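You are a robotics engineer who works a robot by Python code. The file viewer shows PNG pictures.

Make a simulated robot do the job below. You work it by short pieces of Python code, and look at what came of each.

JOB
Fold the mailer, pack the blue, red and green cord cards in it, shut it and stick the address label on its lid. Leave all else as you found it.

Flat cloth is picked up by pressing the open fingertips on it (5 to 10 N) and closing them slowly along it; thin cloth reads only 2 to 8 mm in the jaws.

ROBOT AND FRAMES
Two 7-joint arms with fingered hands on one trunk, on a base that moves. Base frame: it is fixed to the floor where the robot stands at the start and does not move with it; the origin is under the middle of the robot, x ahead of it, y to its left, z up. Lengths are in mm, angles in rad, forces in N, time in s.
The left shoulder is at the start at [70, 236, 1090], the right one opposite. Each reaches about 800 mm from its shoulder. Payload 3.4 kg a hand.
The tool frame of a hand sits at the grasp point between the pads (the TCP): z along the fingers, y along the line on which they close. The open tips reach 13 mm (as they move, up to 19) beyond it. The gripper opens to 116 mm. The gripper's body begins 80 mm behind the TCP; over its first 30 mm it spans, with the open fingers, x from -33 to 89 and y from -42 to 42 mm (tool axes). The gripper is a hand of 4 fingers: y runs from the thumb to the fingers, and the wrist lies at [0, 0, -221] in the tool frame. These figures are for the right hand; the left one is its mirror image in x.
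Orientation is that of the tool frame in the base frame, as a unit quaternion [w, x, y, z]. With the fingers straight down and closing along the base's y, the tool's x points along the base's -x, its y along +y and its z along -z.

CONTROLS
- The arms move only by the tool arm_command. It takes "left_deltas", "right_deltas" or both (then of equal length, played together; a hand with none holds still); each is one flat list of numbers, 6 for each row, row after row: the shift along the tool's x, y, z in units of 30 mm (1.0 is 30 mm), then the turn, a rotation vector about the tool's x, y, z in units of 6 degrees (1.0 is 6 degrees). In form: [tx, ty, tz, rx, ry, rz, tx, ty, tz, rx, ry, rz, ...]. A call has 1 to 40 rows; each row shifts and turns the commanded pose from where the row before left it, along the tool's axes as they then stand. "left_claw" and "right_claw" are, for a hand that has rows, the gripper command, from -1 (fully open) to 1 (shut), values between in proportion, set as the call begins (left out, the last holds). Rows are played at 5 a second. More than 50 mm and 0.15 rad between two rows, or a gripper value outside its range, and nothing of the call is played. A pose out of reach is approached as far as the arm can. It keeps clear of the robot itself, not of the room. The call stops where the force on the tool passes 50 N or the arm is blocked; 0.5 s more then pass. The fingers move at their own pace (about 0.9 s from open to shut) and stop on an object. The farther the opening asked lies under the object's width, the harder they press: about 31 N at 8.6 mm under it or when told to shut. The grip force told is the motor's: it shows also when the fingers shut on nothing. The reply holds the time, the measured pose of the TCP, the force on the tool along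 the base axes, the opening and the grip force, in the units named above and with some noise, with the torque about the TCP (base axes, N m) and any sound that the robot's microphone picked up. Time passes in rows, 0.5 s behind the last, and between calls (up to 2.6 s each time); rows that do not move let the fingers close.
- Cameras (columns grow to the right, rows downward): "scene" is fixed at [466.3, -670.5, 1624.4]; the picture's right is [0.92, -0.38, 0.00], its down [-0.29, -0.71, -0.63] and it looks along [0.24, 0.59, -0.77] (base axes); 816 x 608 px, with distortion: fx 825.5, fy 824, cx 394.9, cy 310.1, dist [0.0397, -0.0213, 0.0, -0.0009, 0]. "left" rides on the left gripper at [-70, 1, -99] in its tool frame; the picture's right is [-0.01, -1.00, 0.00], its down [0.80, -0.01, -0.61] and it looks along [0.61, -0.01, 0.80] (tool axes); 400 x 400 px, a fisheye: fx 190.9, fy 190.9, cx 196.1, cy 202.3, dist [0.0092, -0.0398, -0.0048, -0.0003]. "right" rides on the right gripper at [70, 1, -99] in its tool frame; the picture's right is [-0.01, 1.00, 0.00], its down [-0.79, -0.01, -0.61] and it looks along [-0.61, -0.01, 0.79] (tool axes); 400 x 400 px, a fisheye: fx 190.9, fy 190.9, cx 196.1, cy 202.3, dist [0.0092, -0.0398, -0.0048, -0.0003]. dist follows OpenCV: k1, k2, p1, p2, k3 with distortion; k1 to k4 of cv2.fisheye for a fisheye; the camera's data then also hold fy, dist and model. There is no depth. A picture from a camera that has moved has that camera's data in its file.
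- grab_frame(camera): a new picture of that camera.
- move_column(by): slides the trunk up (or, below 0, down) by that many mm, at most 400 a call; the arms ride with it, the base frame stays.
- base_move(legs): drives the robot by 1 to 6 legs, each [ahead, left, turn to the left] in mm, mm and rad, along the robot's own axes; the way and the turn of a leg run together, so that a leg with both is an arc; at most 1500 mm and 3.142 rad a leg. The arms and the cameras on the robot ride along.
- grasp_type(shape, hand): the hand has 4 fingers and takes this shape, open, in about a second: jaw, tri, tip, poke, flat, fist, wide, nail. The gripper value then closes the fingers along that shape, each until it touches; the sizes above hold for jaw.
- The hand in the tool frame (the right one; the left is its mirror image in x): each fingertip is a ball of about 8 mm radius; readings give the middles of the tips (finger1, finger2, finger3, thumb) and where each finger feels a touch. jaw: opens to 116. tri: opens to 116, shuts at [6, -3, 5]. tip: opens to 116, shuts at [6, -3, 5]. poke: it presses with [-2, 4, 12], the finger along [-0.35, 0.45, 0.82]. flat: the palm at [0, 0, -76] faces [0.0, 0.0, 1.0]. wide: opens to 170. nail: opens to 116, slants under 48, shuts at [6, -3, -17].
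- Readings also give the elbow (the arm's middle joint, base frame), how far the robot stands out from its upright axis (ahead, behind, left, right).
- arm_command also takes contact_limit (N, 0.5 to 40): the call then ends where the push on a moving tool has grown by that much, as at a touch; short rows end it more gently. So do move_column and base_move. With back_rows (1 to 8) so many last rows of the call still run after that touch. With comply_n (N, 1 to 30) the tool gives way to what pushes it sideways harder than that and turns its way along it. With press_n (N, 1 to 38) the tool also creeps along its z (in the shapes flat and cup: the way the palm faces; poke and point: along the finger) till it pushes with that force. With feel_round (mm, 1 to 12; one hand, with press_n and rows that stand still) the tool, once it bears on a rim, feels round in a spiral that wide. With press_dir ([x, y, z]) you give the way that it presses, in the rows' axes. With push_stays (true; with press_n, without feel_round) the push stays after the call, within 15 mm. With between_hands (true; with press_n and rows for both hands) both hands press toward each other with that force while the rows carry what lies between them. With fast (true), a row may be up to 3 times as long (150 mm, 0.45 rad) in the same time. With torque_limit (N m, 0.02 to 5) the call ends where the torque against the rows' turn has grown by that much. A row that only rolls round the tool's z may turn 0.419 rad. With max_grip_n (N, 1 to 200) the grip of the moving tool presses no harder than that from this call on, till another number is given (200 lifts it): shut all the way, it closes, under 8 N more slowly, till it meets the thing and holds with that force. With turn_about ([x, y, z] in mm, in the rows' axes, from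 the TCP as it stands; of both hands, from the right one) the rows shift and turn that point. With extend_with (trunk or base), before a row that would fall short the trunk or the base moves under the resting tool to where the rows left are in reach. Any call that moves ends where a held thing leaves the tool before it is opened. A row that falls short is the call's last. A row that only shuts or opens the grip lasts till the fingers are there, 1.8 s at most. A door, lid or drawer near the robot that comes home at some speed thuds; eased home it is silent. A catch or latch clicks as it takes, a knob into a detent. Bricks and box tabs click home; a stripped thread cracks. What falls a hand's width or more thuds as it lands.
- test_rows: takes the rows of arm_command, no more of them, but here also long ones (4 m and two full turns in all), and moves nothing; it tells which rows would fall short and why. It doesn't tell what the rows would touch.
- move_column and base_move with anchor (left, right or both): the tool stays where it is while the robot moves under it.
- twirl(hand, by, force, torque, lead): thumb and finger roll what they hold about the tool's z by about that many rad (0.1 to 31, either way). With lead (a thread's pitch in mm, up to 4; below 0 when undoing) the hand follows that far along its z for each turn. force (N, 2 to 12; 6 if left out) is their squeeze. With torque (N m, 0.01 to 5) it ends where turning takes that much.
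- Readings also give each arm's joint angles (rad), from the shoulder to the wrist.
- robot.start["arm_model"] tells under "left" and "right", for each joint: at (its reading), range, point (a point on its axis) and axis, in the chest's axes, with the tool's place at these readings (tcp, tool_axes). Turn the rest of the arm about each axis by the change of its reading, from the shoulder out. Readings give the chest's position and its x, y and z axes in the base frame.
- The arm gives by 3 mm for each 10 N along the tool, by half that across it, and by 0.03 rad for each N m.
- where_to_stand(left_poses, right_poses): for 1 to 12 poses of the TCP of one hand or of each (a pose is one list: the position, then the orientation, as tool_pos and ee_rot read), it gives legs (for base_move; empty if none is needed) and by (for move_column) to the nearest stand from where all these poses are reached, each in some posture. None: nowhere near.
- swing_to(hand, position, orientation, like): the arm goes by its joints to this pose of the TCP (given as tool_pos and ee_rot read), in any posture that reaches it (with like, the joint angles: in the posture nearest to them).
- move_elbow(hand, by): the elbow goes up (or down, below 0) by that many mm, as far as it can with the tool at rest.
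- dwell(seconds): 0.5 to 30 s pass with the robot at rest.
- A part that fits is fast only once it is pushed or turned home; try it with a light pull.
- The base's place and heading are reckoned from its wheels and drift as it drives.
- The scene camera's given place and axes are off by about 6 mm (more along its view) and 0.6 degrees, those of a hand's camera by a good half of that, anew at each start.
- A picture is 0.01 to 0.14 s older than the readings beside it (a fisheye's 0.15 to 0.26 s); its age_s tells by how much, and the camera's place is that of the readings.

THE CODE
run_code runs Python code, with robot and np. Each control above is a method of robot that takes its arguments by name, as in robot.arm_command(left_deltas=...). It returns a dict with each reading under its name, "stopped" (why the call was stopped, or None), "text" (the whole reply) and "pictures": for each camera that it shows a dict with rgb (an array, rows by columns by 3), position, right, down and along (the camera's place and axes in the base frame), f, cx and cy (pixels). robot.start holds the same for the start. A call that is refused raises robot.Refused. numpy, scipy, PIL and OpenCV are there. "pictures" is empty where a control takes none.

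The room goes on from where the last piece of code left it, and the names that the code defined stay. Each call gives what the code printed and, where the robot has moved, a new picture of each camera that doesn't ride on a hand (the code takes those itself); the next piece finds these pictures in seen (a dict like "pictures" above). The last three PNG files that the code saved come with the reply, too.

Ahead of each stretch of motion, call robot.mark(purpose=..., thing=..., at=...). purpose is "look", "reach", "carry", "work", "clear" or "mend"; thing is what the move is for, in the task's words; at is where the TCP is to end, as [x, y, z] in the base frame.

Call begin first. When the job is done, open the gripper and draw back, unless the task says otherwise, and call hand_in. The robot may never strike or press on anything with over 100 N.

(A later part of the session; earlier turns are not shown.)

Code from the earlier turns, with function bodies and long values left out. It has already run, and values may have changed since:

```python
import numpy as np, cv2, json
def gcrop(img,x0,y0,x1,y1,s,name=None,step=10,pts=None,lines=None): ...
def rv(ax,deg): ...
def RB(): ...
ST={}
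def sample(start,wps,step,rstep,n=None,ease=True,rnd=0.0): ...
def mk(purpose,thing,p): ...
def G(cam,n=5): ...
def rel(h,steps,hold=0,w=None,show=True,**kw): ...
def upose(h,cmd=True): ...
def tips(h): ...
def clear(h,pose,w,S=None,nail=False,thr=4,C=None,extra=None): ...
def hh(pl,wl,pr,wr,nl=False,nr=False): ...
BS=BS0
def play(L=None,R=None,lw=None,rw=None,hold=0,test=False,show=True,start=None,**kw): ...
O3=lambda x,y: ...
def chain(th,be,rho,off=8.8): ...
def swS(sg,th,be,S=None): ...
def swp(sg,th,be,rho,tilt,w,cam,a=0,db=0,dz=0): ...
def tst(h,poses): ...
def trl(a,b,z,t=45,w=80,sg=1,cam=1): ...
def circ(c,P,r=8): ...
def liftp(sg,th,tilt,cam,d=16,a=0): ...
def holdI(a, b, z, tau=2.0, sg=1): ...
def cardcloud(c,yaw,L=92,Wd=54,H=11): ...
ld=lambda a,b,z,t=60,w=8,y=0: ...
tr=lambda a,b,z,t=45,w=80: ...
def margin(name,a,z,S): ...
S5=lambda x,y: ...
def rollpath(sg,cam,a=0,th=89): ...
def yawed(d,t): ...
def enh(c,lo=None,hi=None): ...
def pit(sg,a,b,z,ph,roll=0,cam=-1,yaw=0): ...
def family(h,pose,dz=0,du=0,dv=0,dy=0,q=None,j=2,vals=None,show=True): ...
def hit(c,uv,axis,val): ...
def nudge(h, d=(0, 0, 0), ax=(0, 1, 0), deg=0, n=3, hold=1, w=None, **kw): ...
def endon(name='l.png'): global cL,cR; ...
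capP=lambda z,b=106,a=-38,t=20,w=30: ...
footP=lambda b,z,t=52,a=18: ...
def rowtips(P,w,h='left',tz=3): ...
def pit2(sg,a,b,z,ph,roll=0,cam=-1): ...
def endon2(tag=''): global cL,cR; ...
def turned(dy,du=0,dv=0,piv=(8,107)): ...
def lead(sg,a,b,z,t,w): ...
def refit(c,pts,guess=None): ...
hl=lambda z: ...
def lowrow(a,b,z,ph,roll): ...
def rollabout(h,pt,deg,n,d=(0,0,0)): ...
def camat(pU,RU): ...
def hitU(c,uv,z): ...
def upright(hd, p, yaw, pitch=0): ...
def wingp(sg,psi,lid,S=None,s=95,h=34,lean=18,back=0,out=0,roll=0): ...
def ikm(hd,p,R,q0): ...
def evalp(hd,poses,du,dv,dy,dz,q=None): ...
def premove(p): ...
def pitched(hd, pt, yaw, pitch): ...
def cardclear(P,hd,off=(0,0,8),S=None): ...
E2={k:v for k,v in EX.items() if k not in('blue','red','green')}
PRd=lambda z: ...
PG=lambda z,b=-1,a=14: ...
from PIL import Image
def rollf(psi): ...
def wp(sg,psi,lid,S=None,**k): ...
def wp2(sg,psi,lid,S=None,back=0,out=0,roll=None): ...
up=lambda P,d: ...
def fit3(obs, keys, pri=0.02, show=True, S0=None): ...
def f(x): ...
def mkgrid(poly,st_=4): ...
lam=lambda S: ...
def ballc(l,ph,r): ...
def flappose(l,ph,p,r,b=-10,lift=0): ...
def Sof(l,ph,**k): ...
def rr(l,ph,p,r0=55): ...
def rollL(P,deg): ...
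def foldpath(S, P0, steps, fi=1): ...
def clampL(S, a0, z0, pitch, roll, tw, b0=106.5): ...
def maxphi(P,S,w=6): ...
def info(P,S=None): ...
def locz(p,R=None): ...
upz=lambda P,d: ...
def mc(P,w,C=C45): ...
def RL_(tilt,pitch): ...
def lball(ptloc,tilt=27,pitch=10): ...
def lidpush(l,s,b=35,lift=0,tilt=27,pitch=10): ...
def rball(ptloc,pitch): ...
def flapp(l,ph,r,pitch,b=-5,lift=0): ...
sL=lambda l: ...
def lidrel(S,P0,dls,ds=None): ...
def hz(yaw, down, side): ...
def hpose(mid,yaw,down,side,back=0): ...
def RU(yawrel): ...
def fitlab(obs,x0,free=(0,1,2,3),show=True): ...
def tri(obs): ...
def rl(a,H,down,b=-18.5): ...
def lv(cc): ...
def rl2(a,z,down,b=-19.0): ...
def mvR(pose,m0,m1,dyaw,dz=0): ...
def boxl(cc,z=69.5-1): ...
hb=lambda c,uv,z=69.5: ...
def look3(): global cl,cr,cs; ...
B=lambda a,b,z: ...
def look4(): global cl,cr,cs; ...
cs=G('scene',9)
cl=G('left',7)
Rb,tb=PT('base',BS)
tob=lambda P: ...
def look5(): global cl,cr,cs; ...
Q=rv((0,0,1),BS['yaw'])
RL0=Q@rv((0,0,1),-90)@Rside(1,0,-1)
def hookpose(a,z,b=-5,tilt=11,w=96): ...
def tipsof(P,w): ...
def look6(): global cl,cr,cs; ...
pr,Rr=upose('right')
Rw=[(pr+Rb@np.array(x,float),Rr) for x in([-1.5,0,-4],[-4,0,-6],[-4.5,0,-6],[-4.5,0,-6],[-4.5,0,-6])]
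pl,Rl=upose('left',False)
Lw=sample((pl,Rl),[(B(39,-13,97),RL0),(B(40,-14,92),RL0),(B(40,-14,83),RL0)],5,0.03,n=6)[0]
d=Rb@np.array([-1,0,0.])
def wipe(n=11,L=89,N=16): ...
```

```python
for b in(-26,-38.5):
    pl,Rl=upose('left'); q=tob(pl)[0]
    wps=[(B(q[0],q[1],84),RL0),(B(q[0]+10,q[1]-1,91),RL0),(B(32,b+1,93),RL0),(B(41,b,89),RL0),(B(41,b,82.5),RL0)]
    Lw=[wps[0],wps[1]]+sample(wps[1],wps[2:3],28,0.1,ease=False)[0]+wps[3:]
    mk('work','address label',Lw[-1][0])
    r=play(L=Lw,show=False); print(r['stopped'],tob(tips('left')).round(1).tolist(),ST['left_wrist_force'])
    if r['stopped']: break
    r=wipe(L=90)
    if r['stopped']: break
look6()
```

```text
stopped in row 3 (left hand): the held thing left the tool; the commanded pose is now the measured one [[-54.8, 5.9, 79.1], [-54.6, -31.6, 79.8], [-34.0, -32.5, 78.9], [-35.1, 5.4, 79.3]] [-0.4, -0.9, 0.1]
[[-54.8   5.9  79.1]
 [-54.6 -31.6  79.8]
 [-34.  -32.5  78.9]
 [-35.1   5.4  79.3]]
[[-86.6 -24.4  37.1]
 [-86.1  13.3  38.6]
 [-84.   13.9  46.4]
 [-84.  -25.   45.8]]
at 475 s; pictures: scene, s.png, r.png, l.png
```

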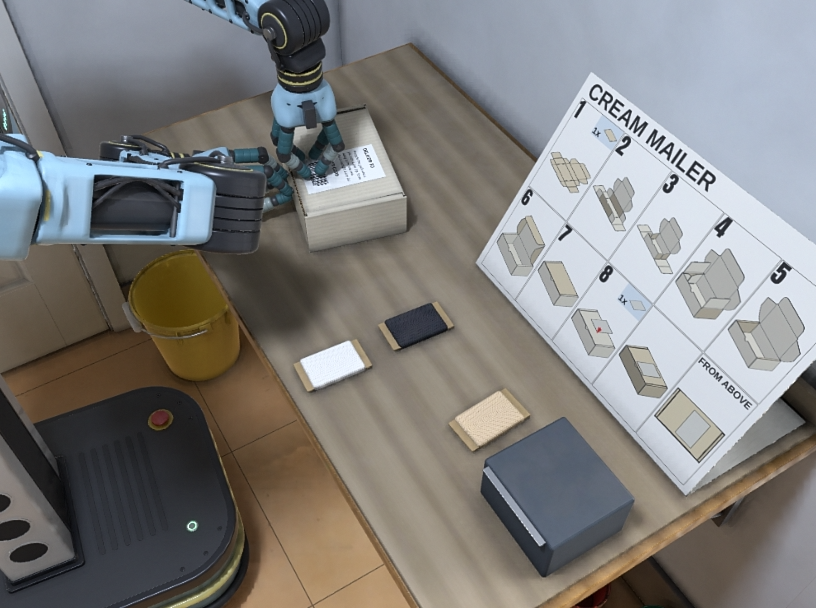

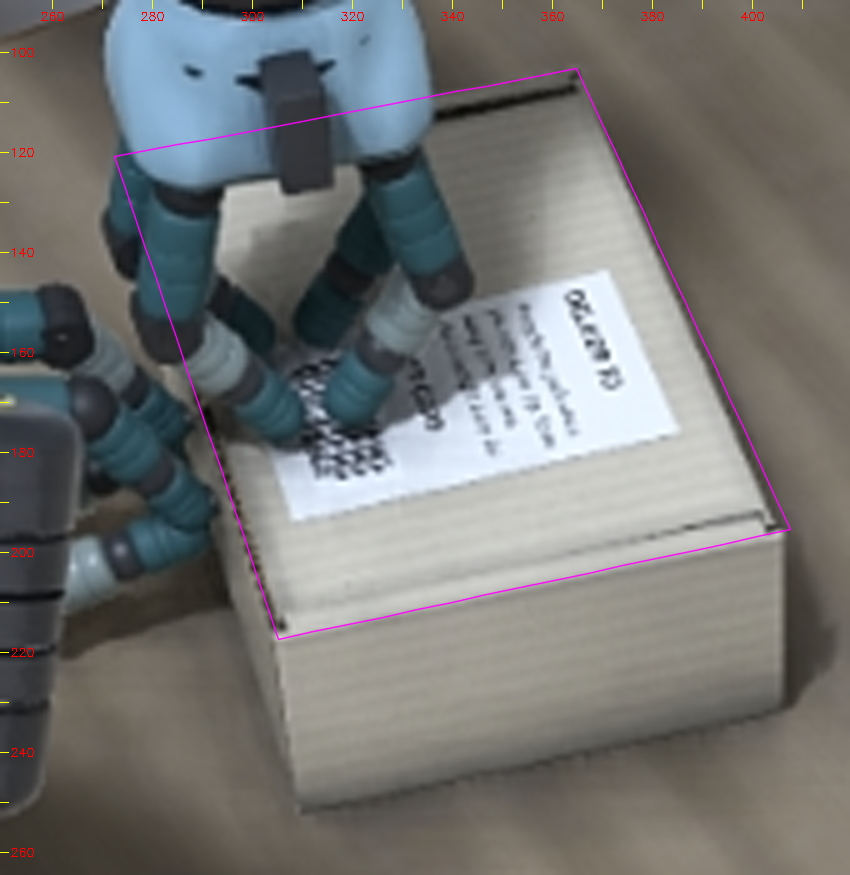

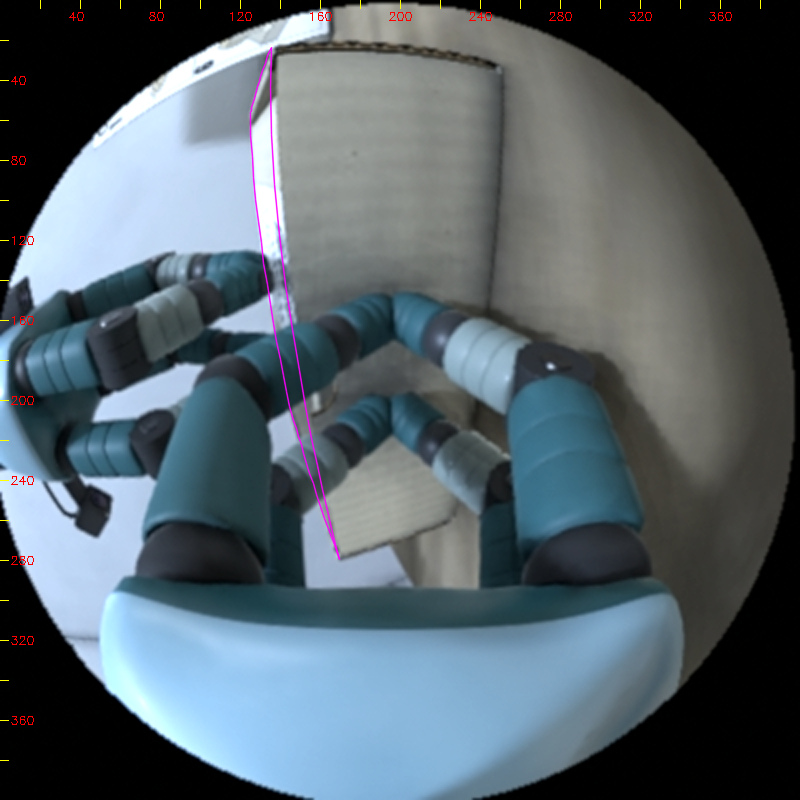

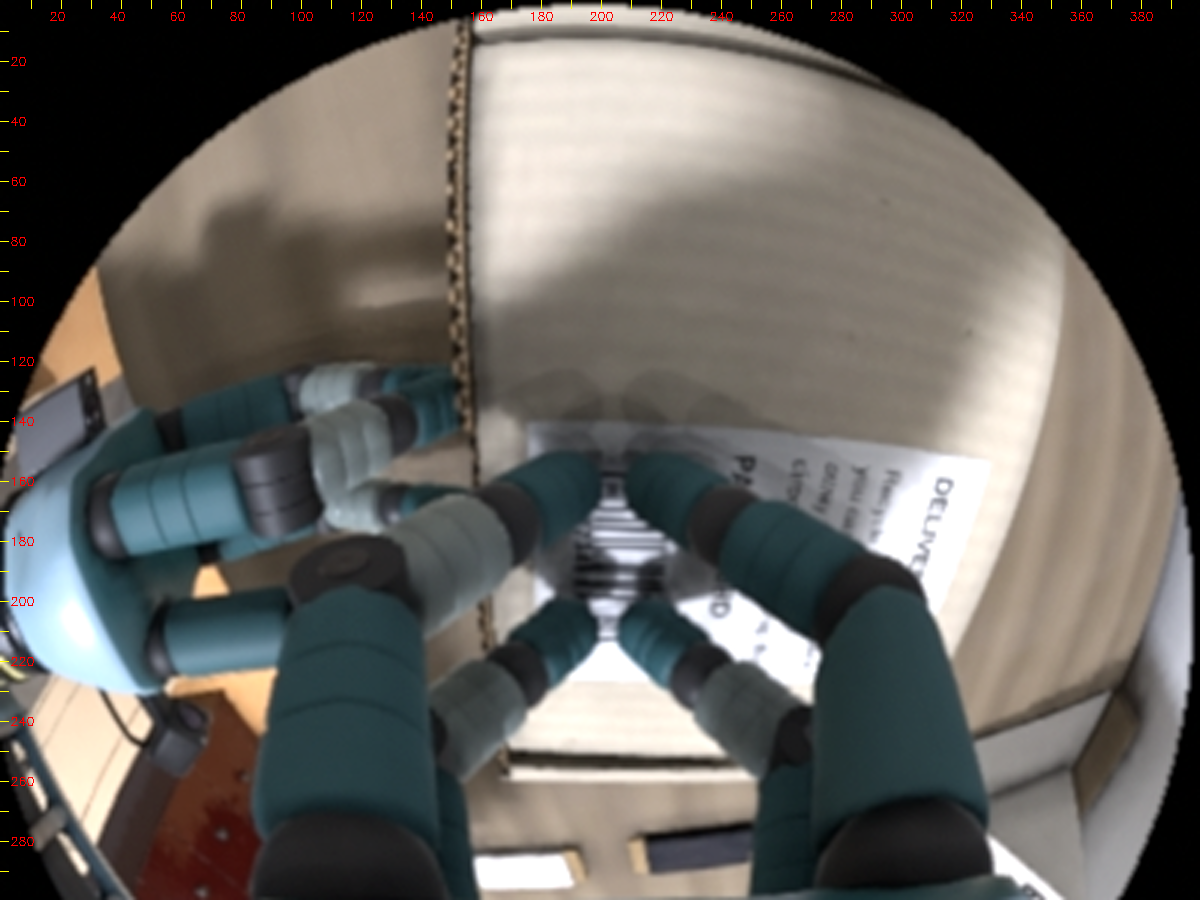

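```python
for b,w,first in((-26,None,True),(-38.5,10,False)):
    pl,Rl=upose('left'); q=tob(pl)[0]
    wps=[(B(q[0],q[1],84),RL0),(B(q[0]+10,q[1]-1,91),RL0),(B(32,b+1,93),RL0),(B(40,b,89),RL0),(B(40,b,82.5),RL0)]
    Lw=([] if first else [wps[0]])+[wps[1]]+sample(wps[1],wps[2:3],28,0.1,ease=False)[0]+wps[3:]
    mk('work','address label',Lw[-1][0])
    r=play(L=Lw,lw=w,show=False); print(r['stopped'],tob(tips('left')).round(1).tolist(),ST['left_wrist_force'])
    if r['stopped']: break
    r=wipe(L=88 if first else 86)
    if r['stopped']: break
look6()
```

```text
None [[27.6, -7.6, 78.6], [28.1, -44.7, 79.5], [48.1, -45.3, 79.3], [48.1, -7.6, 78.7]] [0.8, -0.2, 3.3]
t 480.2 stopped: None
  left U [ 18.  -45.1  81.8] z [ 0.02 -0.   -1.  ] y [-0.97  0.23 -0.02] F [ 4.4  0.5 16.7] w 5.9 g 0.1 elb [-98. 245. 300.]
  right U [-19.  -16.4  44.1] z [ 0.9  -0.22 -0.37] y [-0.36  0.09 -0.93] F [-0.5  0.7  0.8] w 0.1 g 24.9 elb [-171. -240.  254.]
  | left_touch: [-, -, [17.7, -11.8, 13.8], [-21.8, -11.2, 14.0]]
  | left joints allow a turn about the tool's z of: [4.014, -2.269]
None [[25.0, -18.2, 78.4], [23.4, -57.0, 77.3], [48.9, -57.0, 78.4], [49.1, -20.1, 77.9]] [-0.5, 0.3, 8.0]
t 485.5 stopped: None
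  left U [ 15.2 -57.3  81.2] z [-0.   -0.01 -1.  ] y [-0.97  0.23 -0.  ] F [ 5.5 -0.5 15.2] w 11.3 g 0.2 elb [-93. 228. 304.]
  right U [-19.  -16.5  44.2] z [ 0.9  -0.22 -0.37] y [-0.36  0.09 -0.93] F [ 0.5 -0.3 -0.2] w 0.1 g 24.8 elb [-171. -240.  254.]
  | left_touch: [-, -, [15.8, -19.4, 13.4], -]
  | left joints allow a turn about the tool's z of: [4.014, -2.269]
[[-58.8 -20.3  75.9]
 [-60.3 -59.2  75. ]
 [-29.2 -58.7  75.2]
 [-33.2 -21.7  76. ]]
[[-86.8 -26.5  36.7]
 [-86.3  11.2  38.2]
 [-84.2  11.8  46. ]
 [-84.2 -27.1  45.4]]
at 485 s; pictures: scene, s.png, r.png, l.png
```

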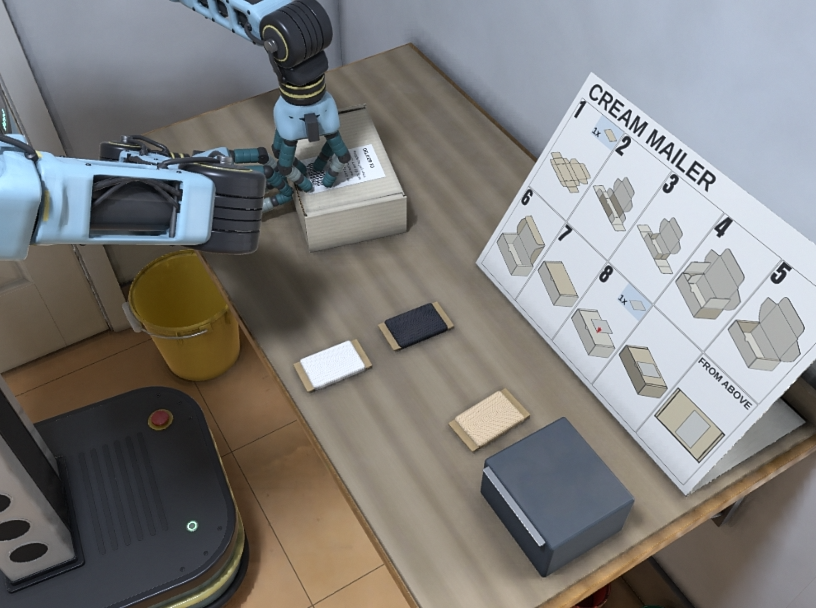

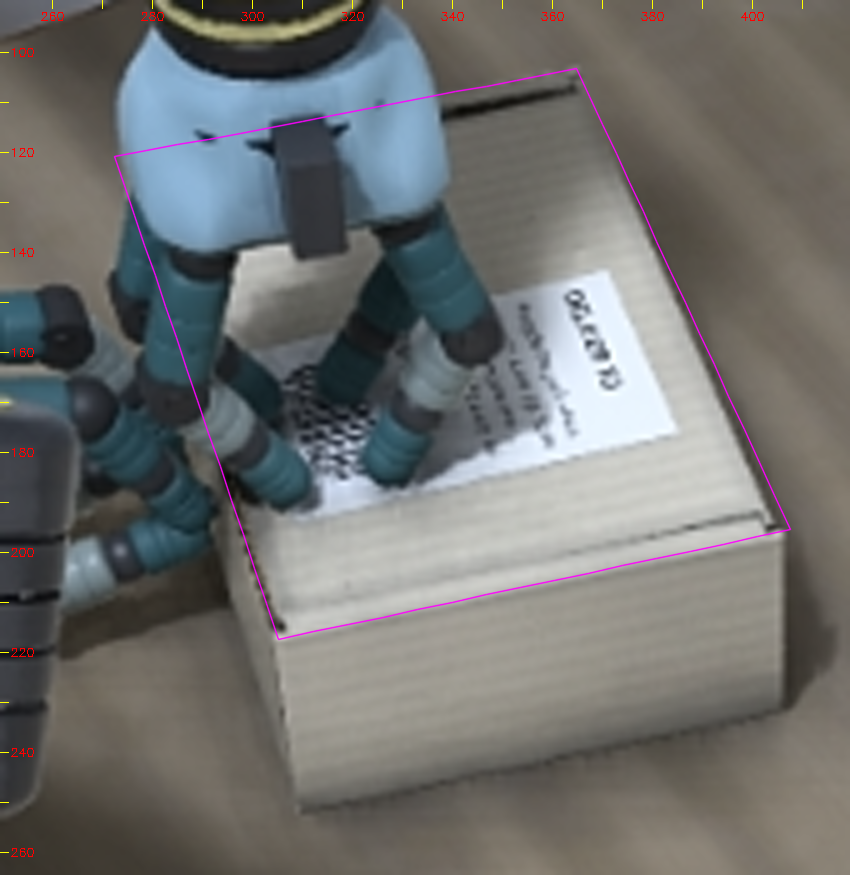

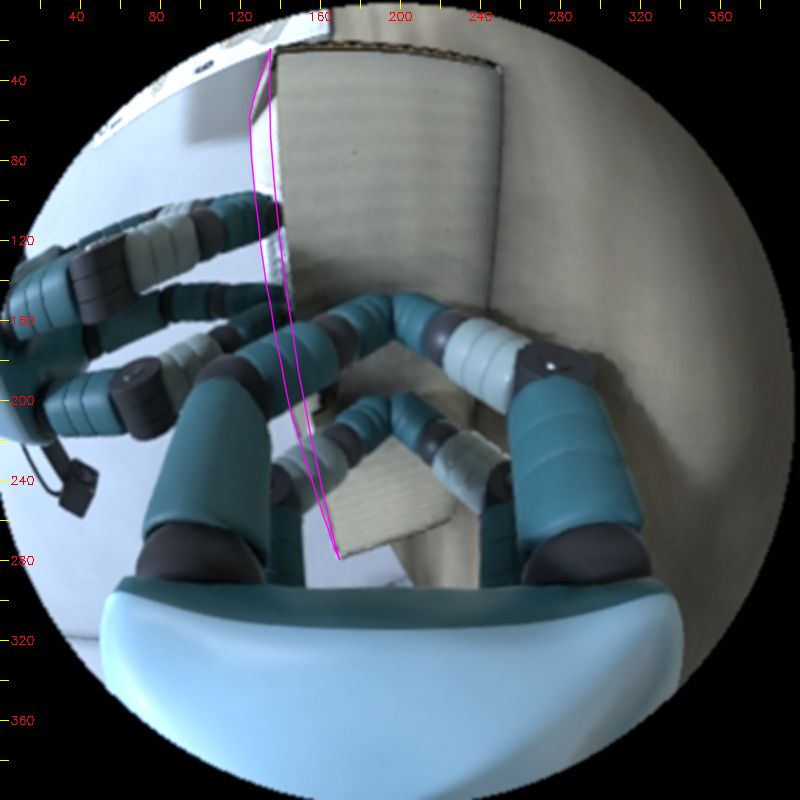

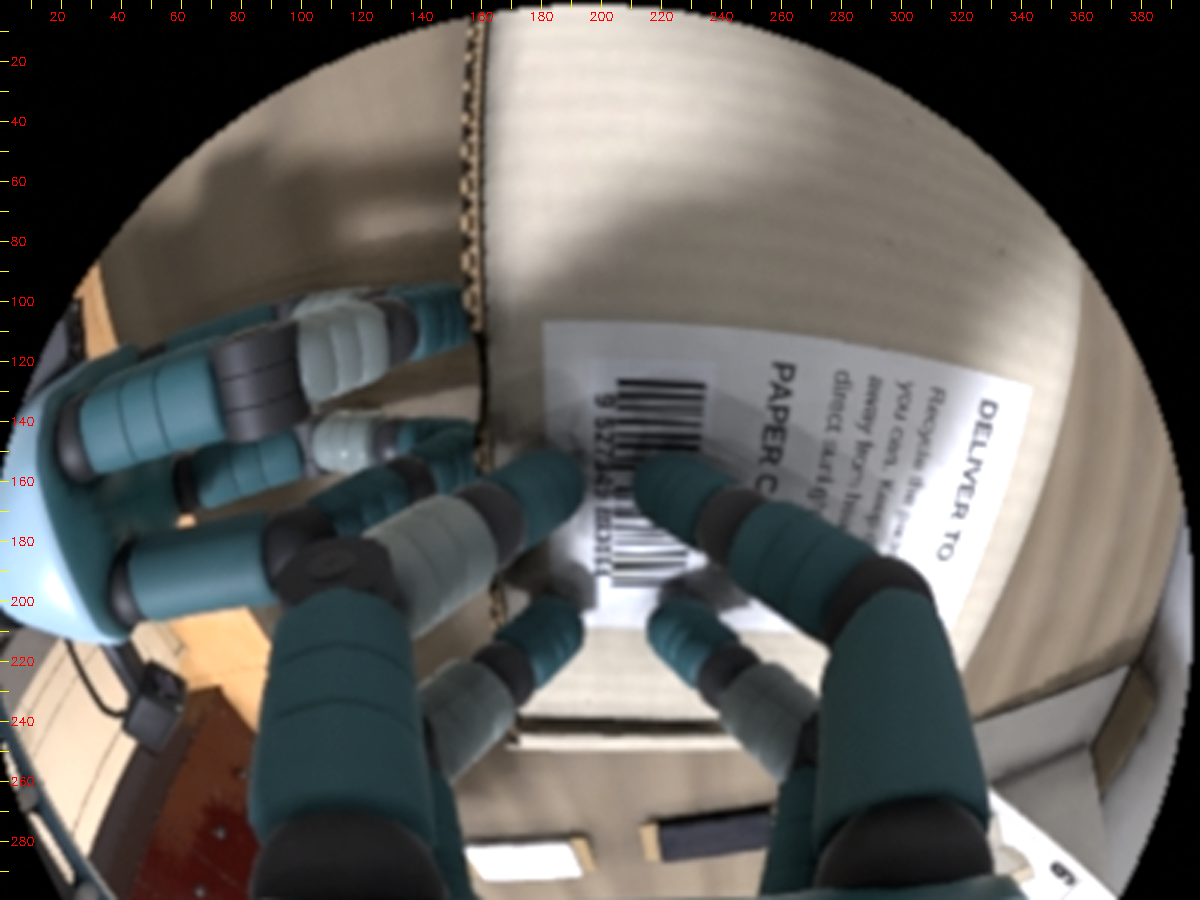

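```python
F=Rb.T@RB().T@np.array(ST['left_wrist_force']); T=Rb.T@RB().T@np.array(ST['left_torque'])*1000
print(F.round(1),T.round(0),'cop a',(-13*F[0]-T[1])/F[2],'cop b',(T[0]-13*F[1])/F[2]); print(tob(upose('left',False)[0]))
gcrop(cs['rgb'],280,160,340,205,16,'s.png')
gcrop(enh(cl)['rgb'],160,95,260,225,8,'l.png',step=10)
```

```text
[ 5.5  0.8 15.2] [-236. -346.  100.] cop a 18.06828099225654 cop b -16.200389026273097
[[-46.34097835 -39.82280938  80.23603672]]
at 485 s; pictures: s.png, l.png
```

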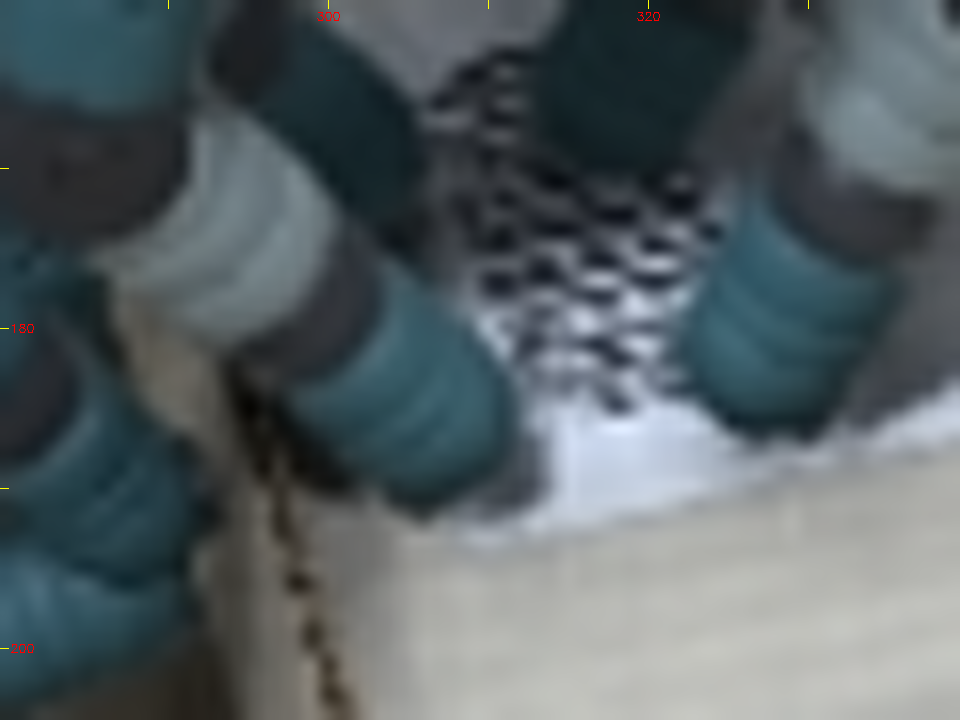

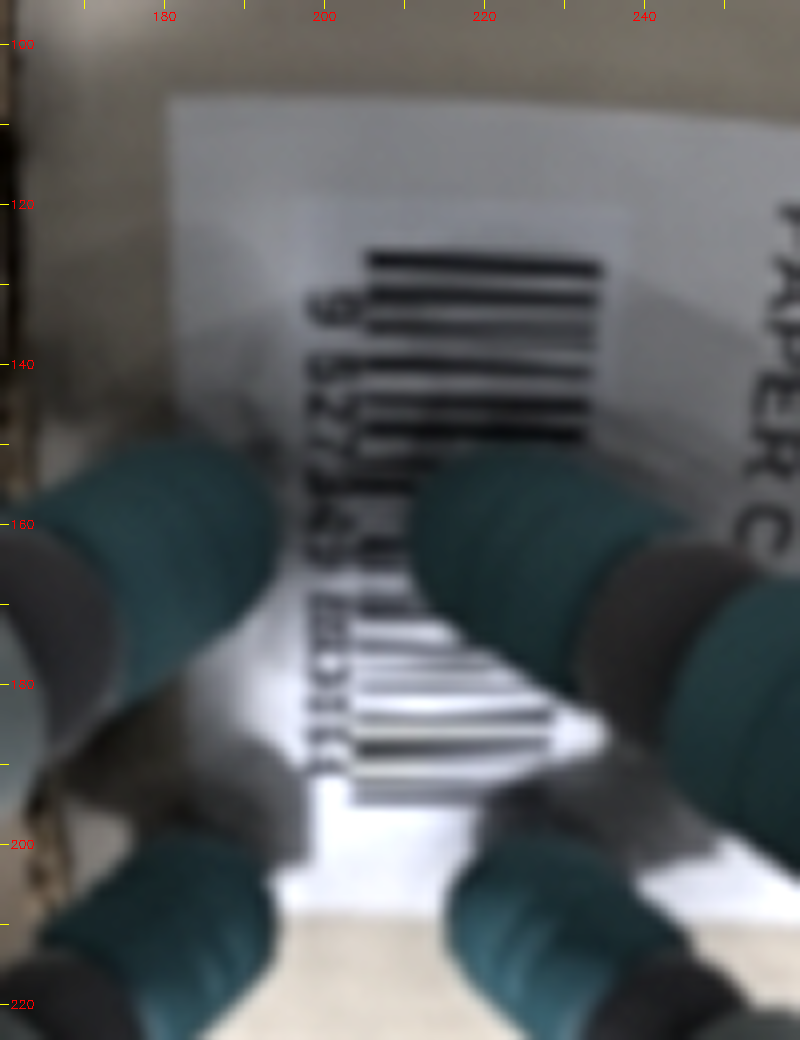

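```python
pl,Rl=upose('left'); q=tob(pl)[0]
RLp=Q@rv((0,1,0),-2)@Q.T@RL0
print(hh((B(-48,-26,78),RLp),0,upose('right',False),0),hh((B(-48,-38,78),RLp),0,upose('right',False),0),hh((B(-48,-12,78),RLp),0,upose('right',False),0))
mk('work','address label',B(-47.5,-38.5,80))
r=play(L=[(B(q[0],q[1],83),RL0),(B(-47,-39,87),RLp)],lw=14,show=False); print(r['stopped'])
r=play(L=[(B(-47.5,-39,86),RLp),(B(-47.5,-39,84),RLp),(B(-47.5,-39,80),RLp)],lw=0,max_grip_n=10,show=True)
print(tob(tips('left')).round(1))
if not r['stopped']:
    e=Rb@np.array([0,1,0.])
    mk('work','address label',B(-47.5,-12,79))
    rel('left',[e*0]*2+[e*x for x in(2.5,5.5,5.5,5.5,5.5,2.5)],press_n=14)
    F=Rb.T@RB().T@np.array(ST['left_wrist_force']); T=Rb.T@RB().T@np.array(ST['left_torque'])*1000
    print(F.round(1),T.round(0),'cop a',(-13*F[0]-T[1])/F[2],'cop b',(T[0]-13*F[1])/F[2])
look6()
```

```text
(13.3, 'f3p') (9.3, 'thp') (8.4, 'f3p')
None
t 488.2 stopped: None
  left U [ 14.2 -57.   81.8] z [ 0.04 -0.01 -1.  ] y [-0.97  0.23 -0.04] F [0.  0.1 0.9] w 0.0 g 10.1 elb [-94. 233. 306.]
  right U [-18.8 -16.5  44.1] z [ 0.9  -0.22 -0.37] y [-0.36  0.09 -0.93] F [ 0.   1.  -0.1] w 0.1 g 24.8 elb [-171. -240.  254.]
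  | left joints allow a turn about the tool's z of: [4.014, -2.269]
[[-53.6 -20.8  75.8]
 [-52.4 -59.1  77.2]
 [-41.  -58.9  77.2]
 [-42.7 -21.8  76.4]]
t 490.3 stopped: None
  left U [ 20.4 -34.2  81.3] z [ 0.04 -0.01 -1.  ] y [-0.97  0.24 -0.04] F [-1.7 -5.6 13. ] w 0.0 g 9.9 elb [-100.  254.  304.]
  right U [-18.8 -16.7  45. ] z [ 0.9  -0.22 -0.37] y [-0.36  0.09 -0.93] F [ 0.3 -0.2  0.2] w 0.1 g 25.2 elb [-171. -240.  254.]
  | left joints allow a turn about the tool's z of: [4.014, -2.443]
[-0.3 -5.9 13. ] [ 3. 71.  0.] cop a -5.1221106158986265 cop b 6.085273279470354
[[-52.2   3.7  76.1]
 [-51.6 -35.5  76.8]
 [-40.3 -35.4  76.8]
 [-41.9   1.7  75.8]]
[[-86.6 -26.6  37.5]
 [-86.1  11.1  39. ]
 [-84.   11.7  46.8]
 [-84.  -27.2  46.2]]
at 490 s; pictures: scene, s.png, r.png, l.png
```

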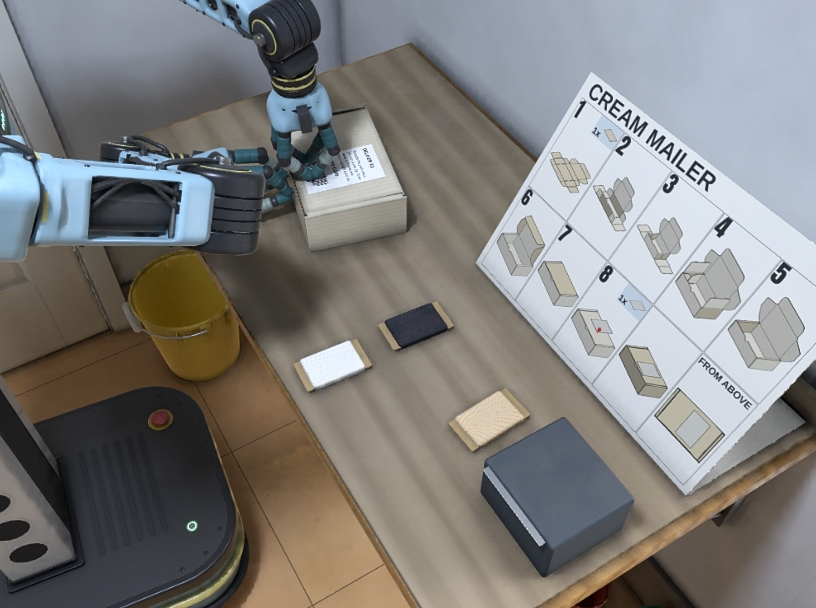

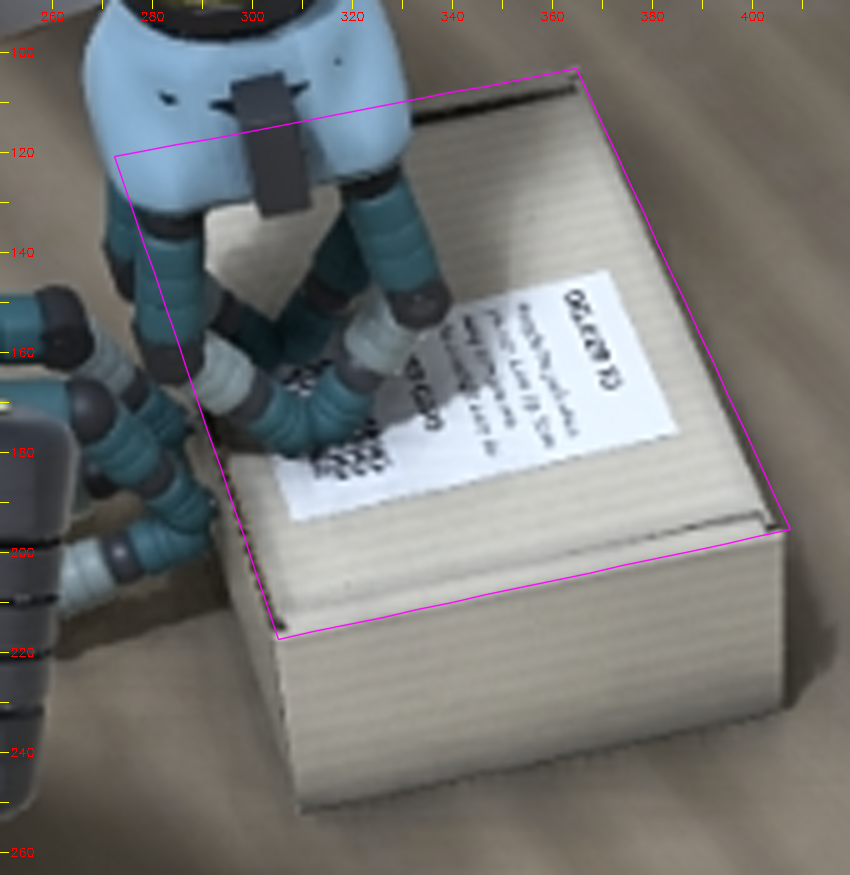

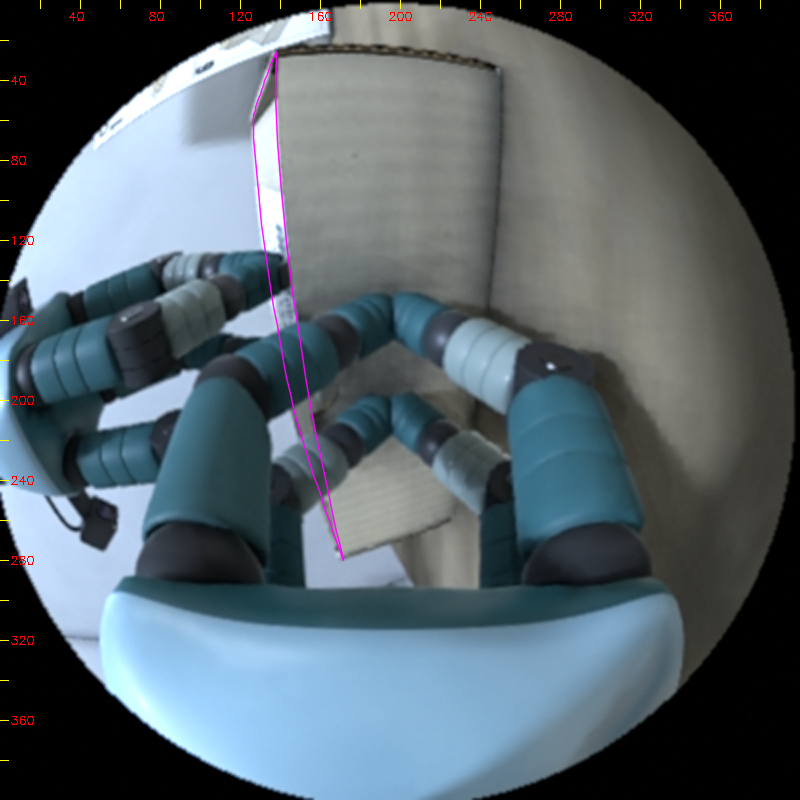

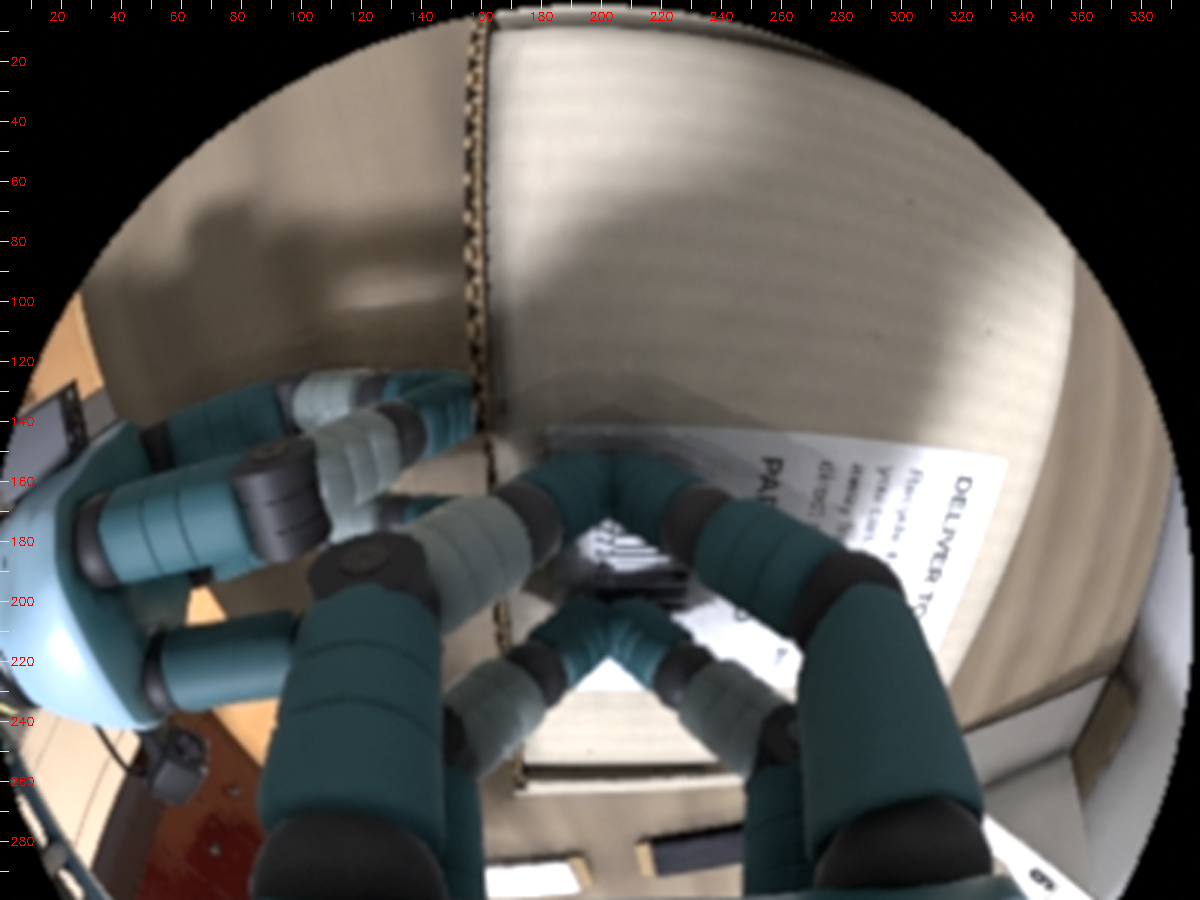

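```python
pl,Rl=upose('left'); pr,Rr=upose('right',False); q=tob(pl)[0]
L1=[(B(q[0],q[1]-2,84),Rl),(B(q[0]+3,q[1]-1,96),Rl),(B(q[0]+10,q[1]+4,115),RL0)]
Rm=(np.array([-52,-25,82.]),hz(-7,27,-1))
R1=[(pr+Rb@np.array([-8,0,2.]),Rr),(pr+Rb@np.array([-20,-4,16.]),hz(-11,24,-1)),Rm]
Lf=(np.array([55,45,215.]),RL0); Rf=(np.array([-106,-43,175.]),hz(0,42,-1))
L2=sample(L1[-1],[Lf],28,0.1,n=6)[0]; R2=sample(Rm,[Rf],25,0.1,n=6)[0]
play(L=L1+L2,R=R1+R2,test=True)
print([hh(l,w,r_,w)[0] for l,r_,w in zip(L1+L2,R1+R2,[0,0,0,50,80,110,116,116,116])])
print([clear('right',r_,w,thr=8,extra=E2)[:1] for r_,w in zip([Rm]+R2,[60,80,110,116,116,116,116])])
```

```text
9 rows: ['every row is in reach', 'left fingertips at the last pose, as now bent (base frame): [[721.0, 343.0, 972.0], [718.0, 305.0, 972.0], [729.0, 304.0, 972.0], [731.0, 341.0, 972.0]]', 'right fingertips at the last pose, as now bent (base frame): [[581.0, 194.0, 931.0], [577.0, 232.0, 932.0], [582.0, 232.0, 939.0], [586.0, 195.0, 938.0]]']
[18.1, 26.3, 40.9, 21.6, 6.3, 9.0, 29.7, 52.4, 63.7]
[[], [], [], [], [], [], []]
at 490 s; pictures: scene
```

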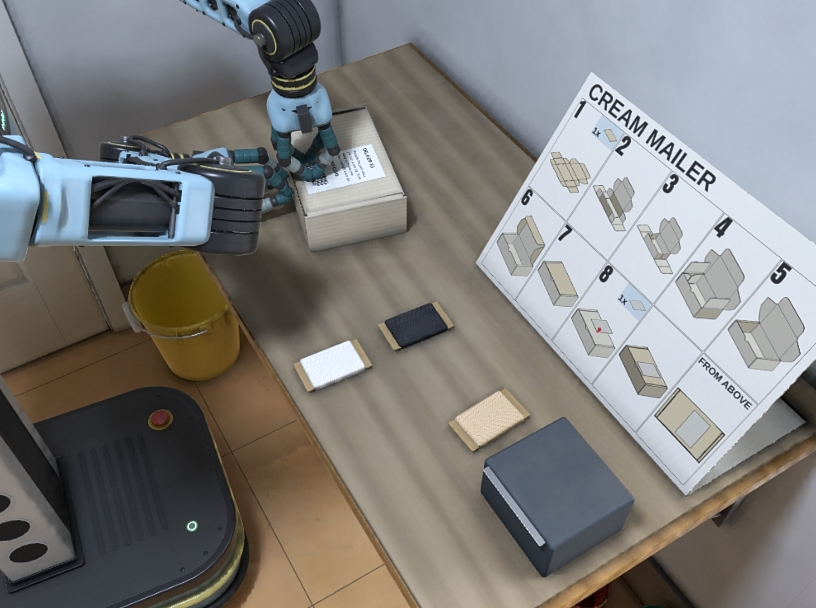

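```python
L1=[(B(q[0],q[1]-2,84),Rl),(B(q[0]+4,q[1]-1,98),Rl),(B(q[0]+18,q[1]+12,118),RL0),(B(q[0]+32,q[1]+30,136),RL0)]
R1=[(pr+Rb@np.array([-6,0,1.]),Rr),(pr+Rb@np.array([-16,-2,9.]),hz(-12,23,-1)),(np.array([-46,-21,68.]),hz(-9,26,-1)),(np.array([-58,-28,90.]),hz(-5.5,29,-1))]
Lf=(np.array([55,55,220.]),RL0)
L2=sample(L1[-1],[Lf],28,0.1,n=5)[0]; R2=sample(R1[-1],[Rf],25,0.1,n=5)[0]
print([hh(l,w,r_,w)[0] for l,r_,w in zip(L1+L2,R1+R2,[0,0,0,0,70,116,116,116,116])])
mk('clear','mailer',Lf[0])
r=play(L=L1,R=R1)
if not r['stopped']: play(L=L2,R=R2,lw=116,rw=116,max_grip_n=200)
cs=G('scene',9); cr=G('right',7); cl=G('left',7)
gcrop(cs['rgb'],250,90,420,265,5,'s.png',lines=boxl(cs))
gcrop(enh(cr)['rgb'],120,30,280,220,5,'r.png',step=10)
gcrop(enh(cl)['rgb'],80,120,320,340,4,'l.png',step=10)
```

```text
[17.2, 29.8, 52.6, 72.2, 32.7, 20.3, 40.8, 61.7, 72.2]
t 491.8 stopped: None
  left U [ 59.   -7.5 136.9] z [-0.  0. -1.] y [-0.97  0.23  0.  ] F [-0.8 -0.1  0.1] w 0.0 g 9.9 elb [-92. 258. 333.]
  right U [-57.5 -24.8  88.1] z [ 0.87 -0.08 -0.48] y [-0.48  0.05 -0.88] F [0.  0.1 0. ] w 0.1 g 25.4 elb [-160. -286.  281.]
  | left joints allow a turn about the tool's z of: [3.84, -2.269]
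  | right joints allow a turn about the tool's z of: [5.236, -2.443]
t 493.6 stopped: None
  left U [ 55.   55.1 218.2] z [-0.  0. -1.] y [-0.97  0.23  0.  ] F [-0.5 -0.1 -0.7] w 115.2 g 0.1 elb [-98. 310. 373.]
  right U [-105.1  -46.1  175.4] z [ 0.74  0.   -0.67] y [-0.67 -0.   -0.74] F [ 0.2 -0.7  0.2] w 116.0 g 0.1 elb [-157. -327.  318.]
  | left joints allow a turn about the tool's z of: [3.84, -2.094]
  | right joints allow a turn about the tool's z of: [4.363, -2.443]
at 494 s; pictures: scene, s.png, r.png, l.png
```

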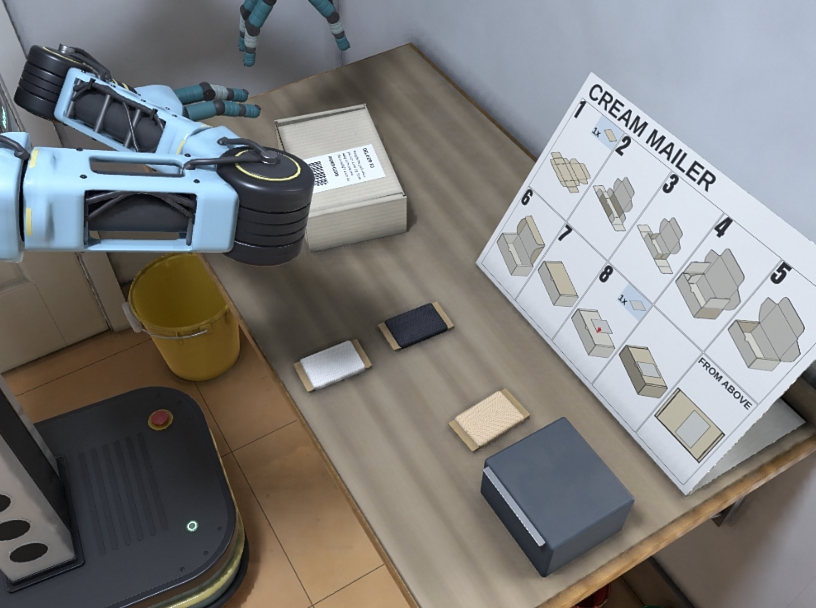

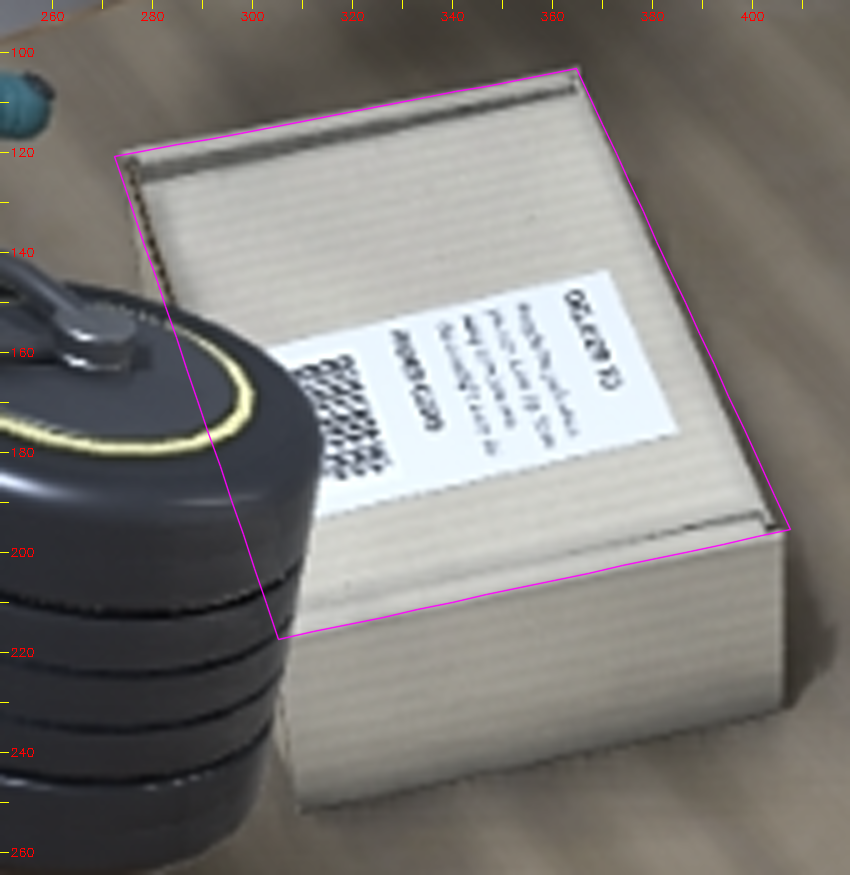

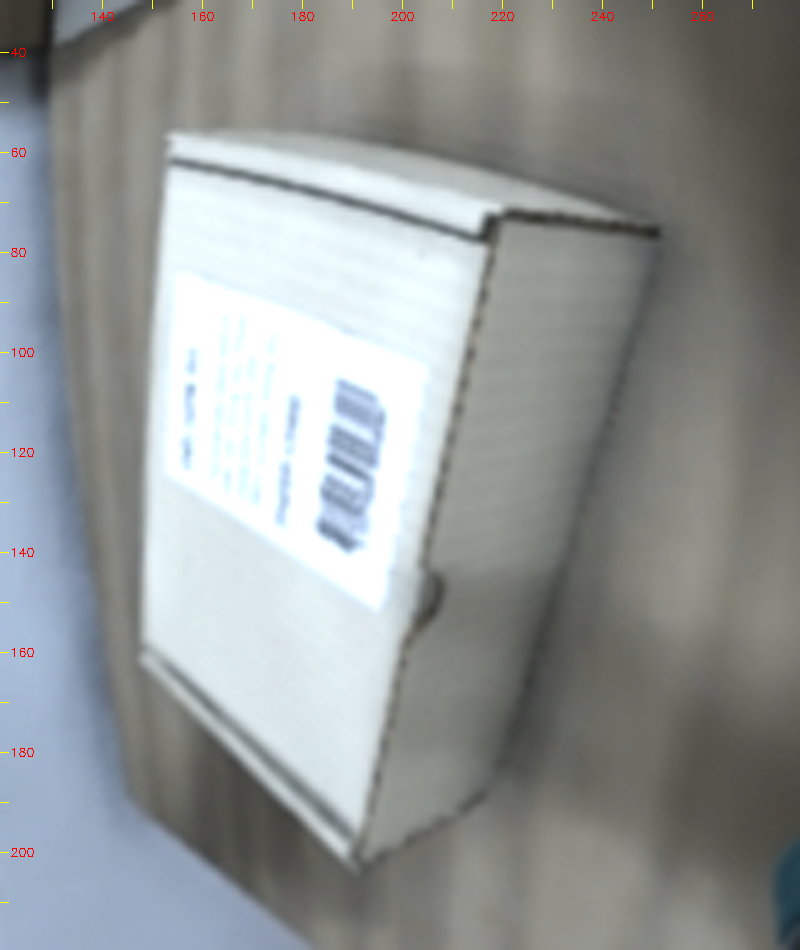

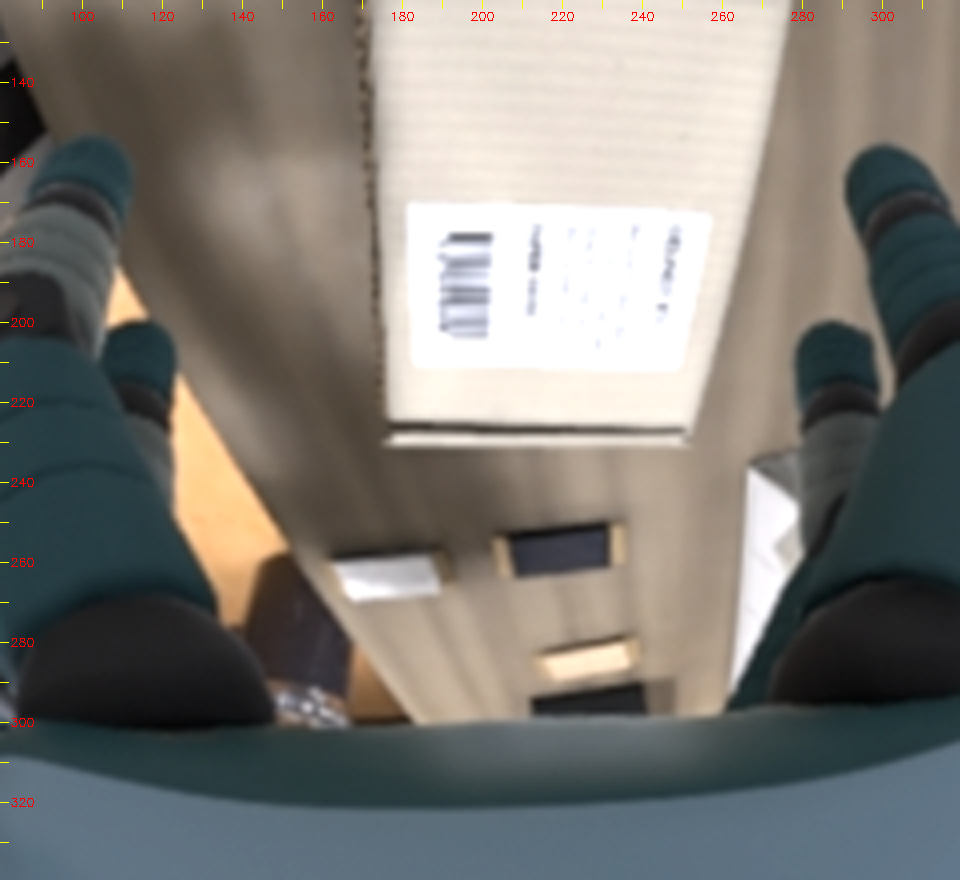

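```python
c0=robot.start['pictures']['scene']['rgb']; cs=G('scene',9)
Image.fromarray(np.hstack([c0,cs['rgb']])).save('cmp.png')
gcrop(cs['rgb'],560,280,770,490,5,'sheet.png',step=0)
cl=G('left',7); cr=G('right',7)
for name,o in dict(FR=[(cs,(385.5,175.8)),(cl,(249.5,212))],FL=[(cs,(371,143.7)),(cl,(257.5,172.5))],NL=[(cr,(195.5,151.8)),(cl,(181,170))],NR=[(cr,(205.5,103)),(cl,(182.5,211))]).items():
    X,e=tri(o); print(name,tob(X).round(1),e)
gcrop(enh(cl)['rgb'],130,20,330,250,4,'l.png',step=10)
```

```text
FR [[ 54.4 -63.6  69.1]] [1.3, 1.3]
FL [[54.6 13.7 67.7]] [1.4, 1.4]
NL [[-59.7  13.1  65.9]] [3.2, 3.2]
NR [[-61.6 -64.9  66.5]] [2.2, 2.2]
at 494 s; pictures: cmp.png, sheet.png, l.png
```

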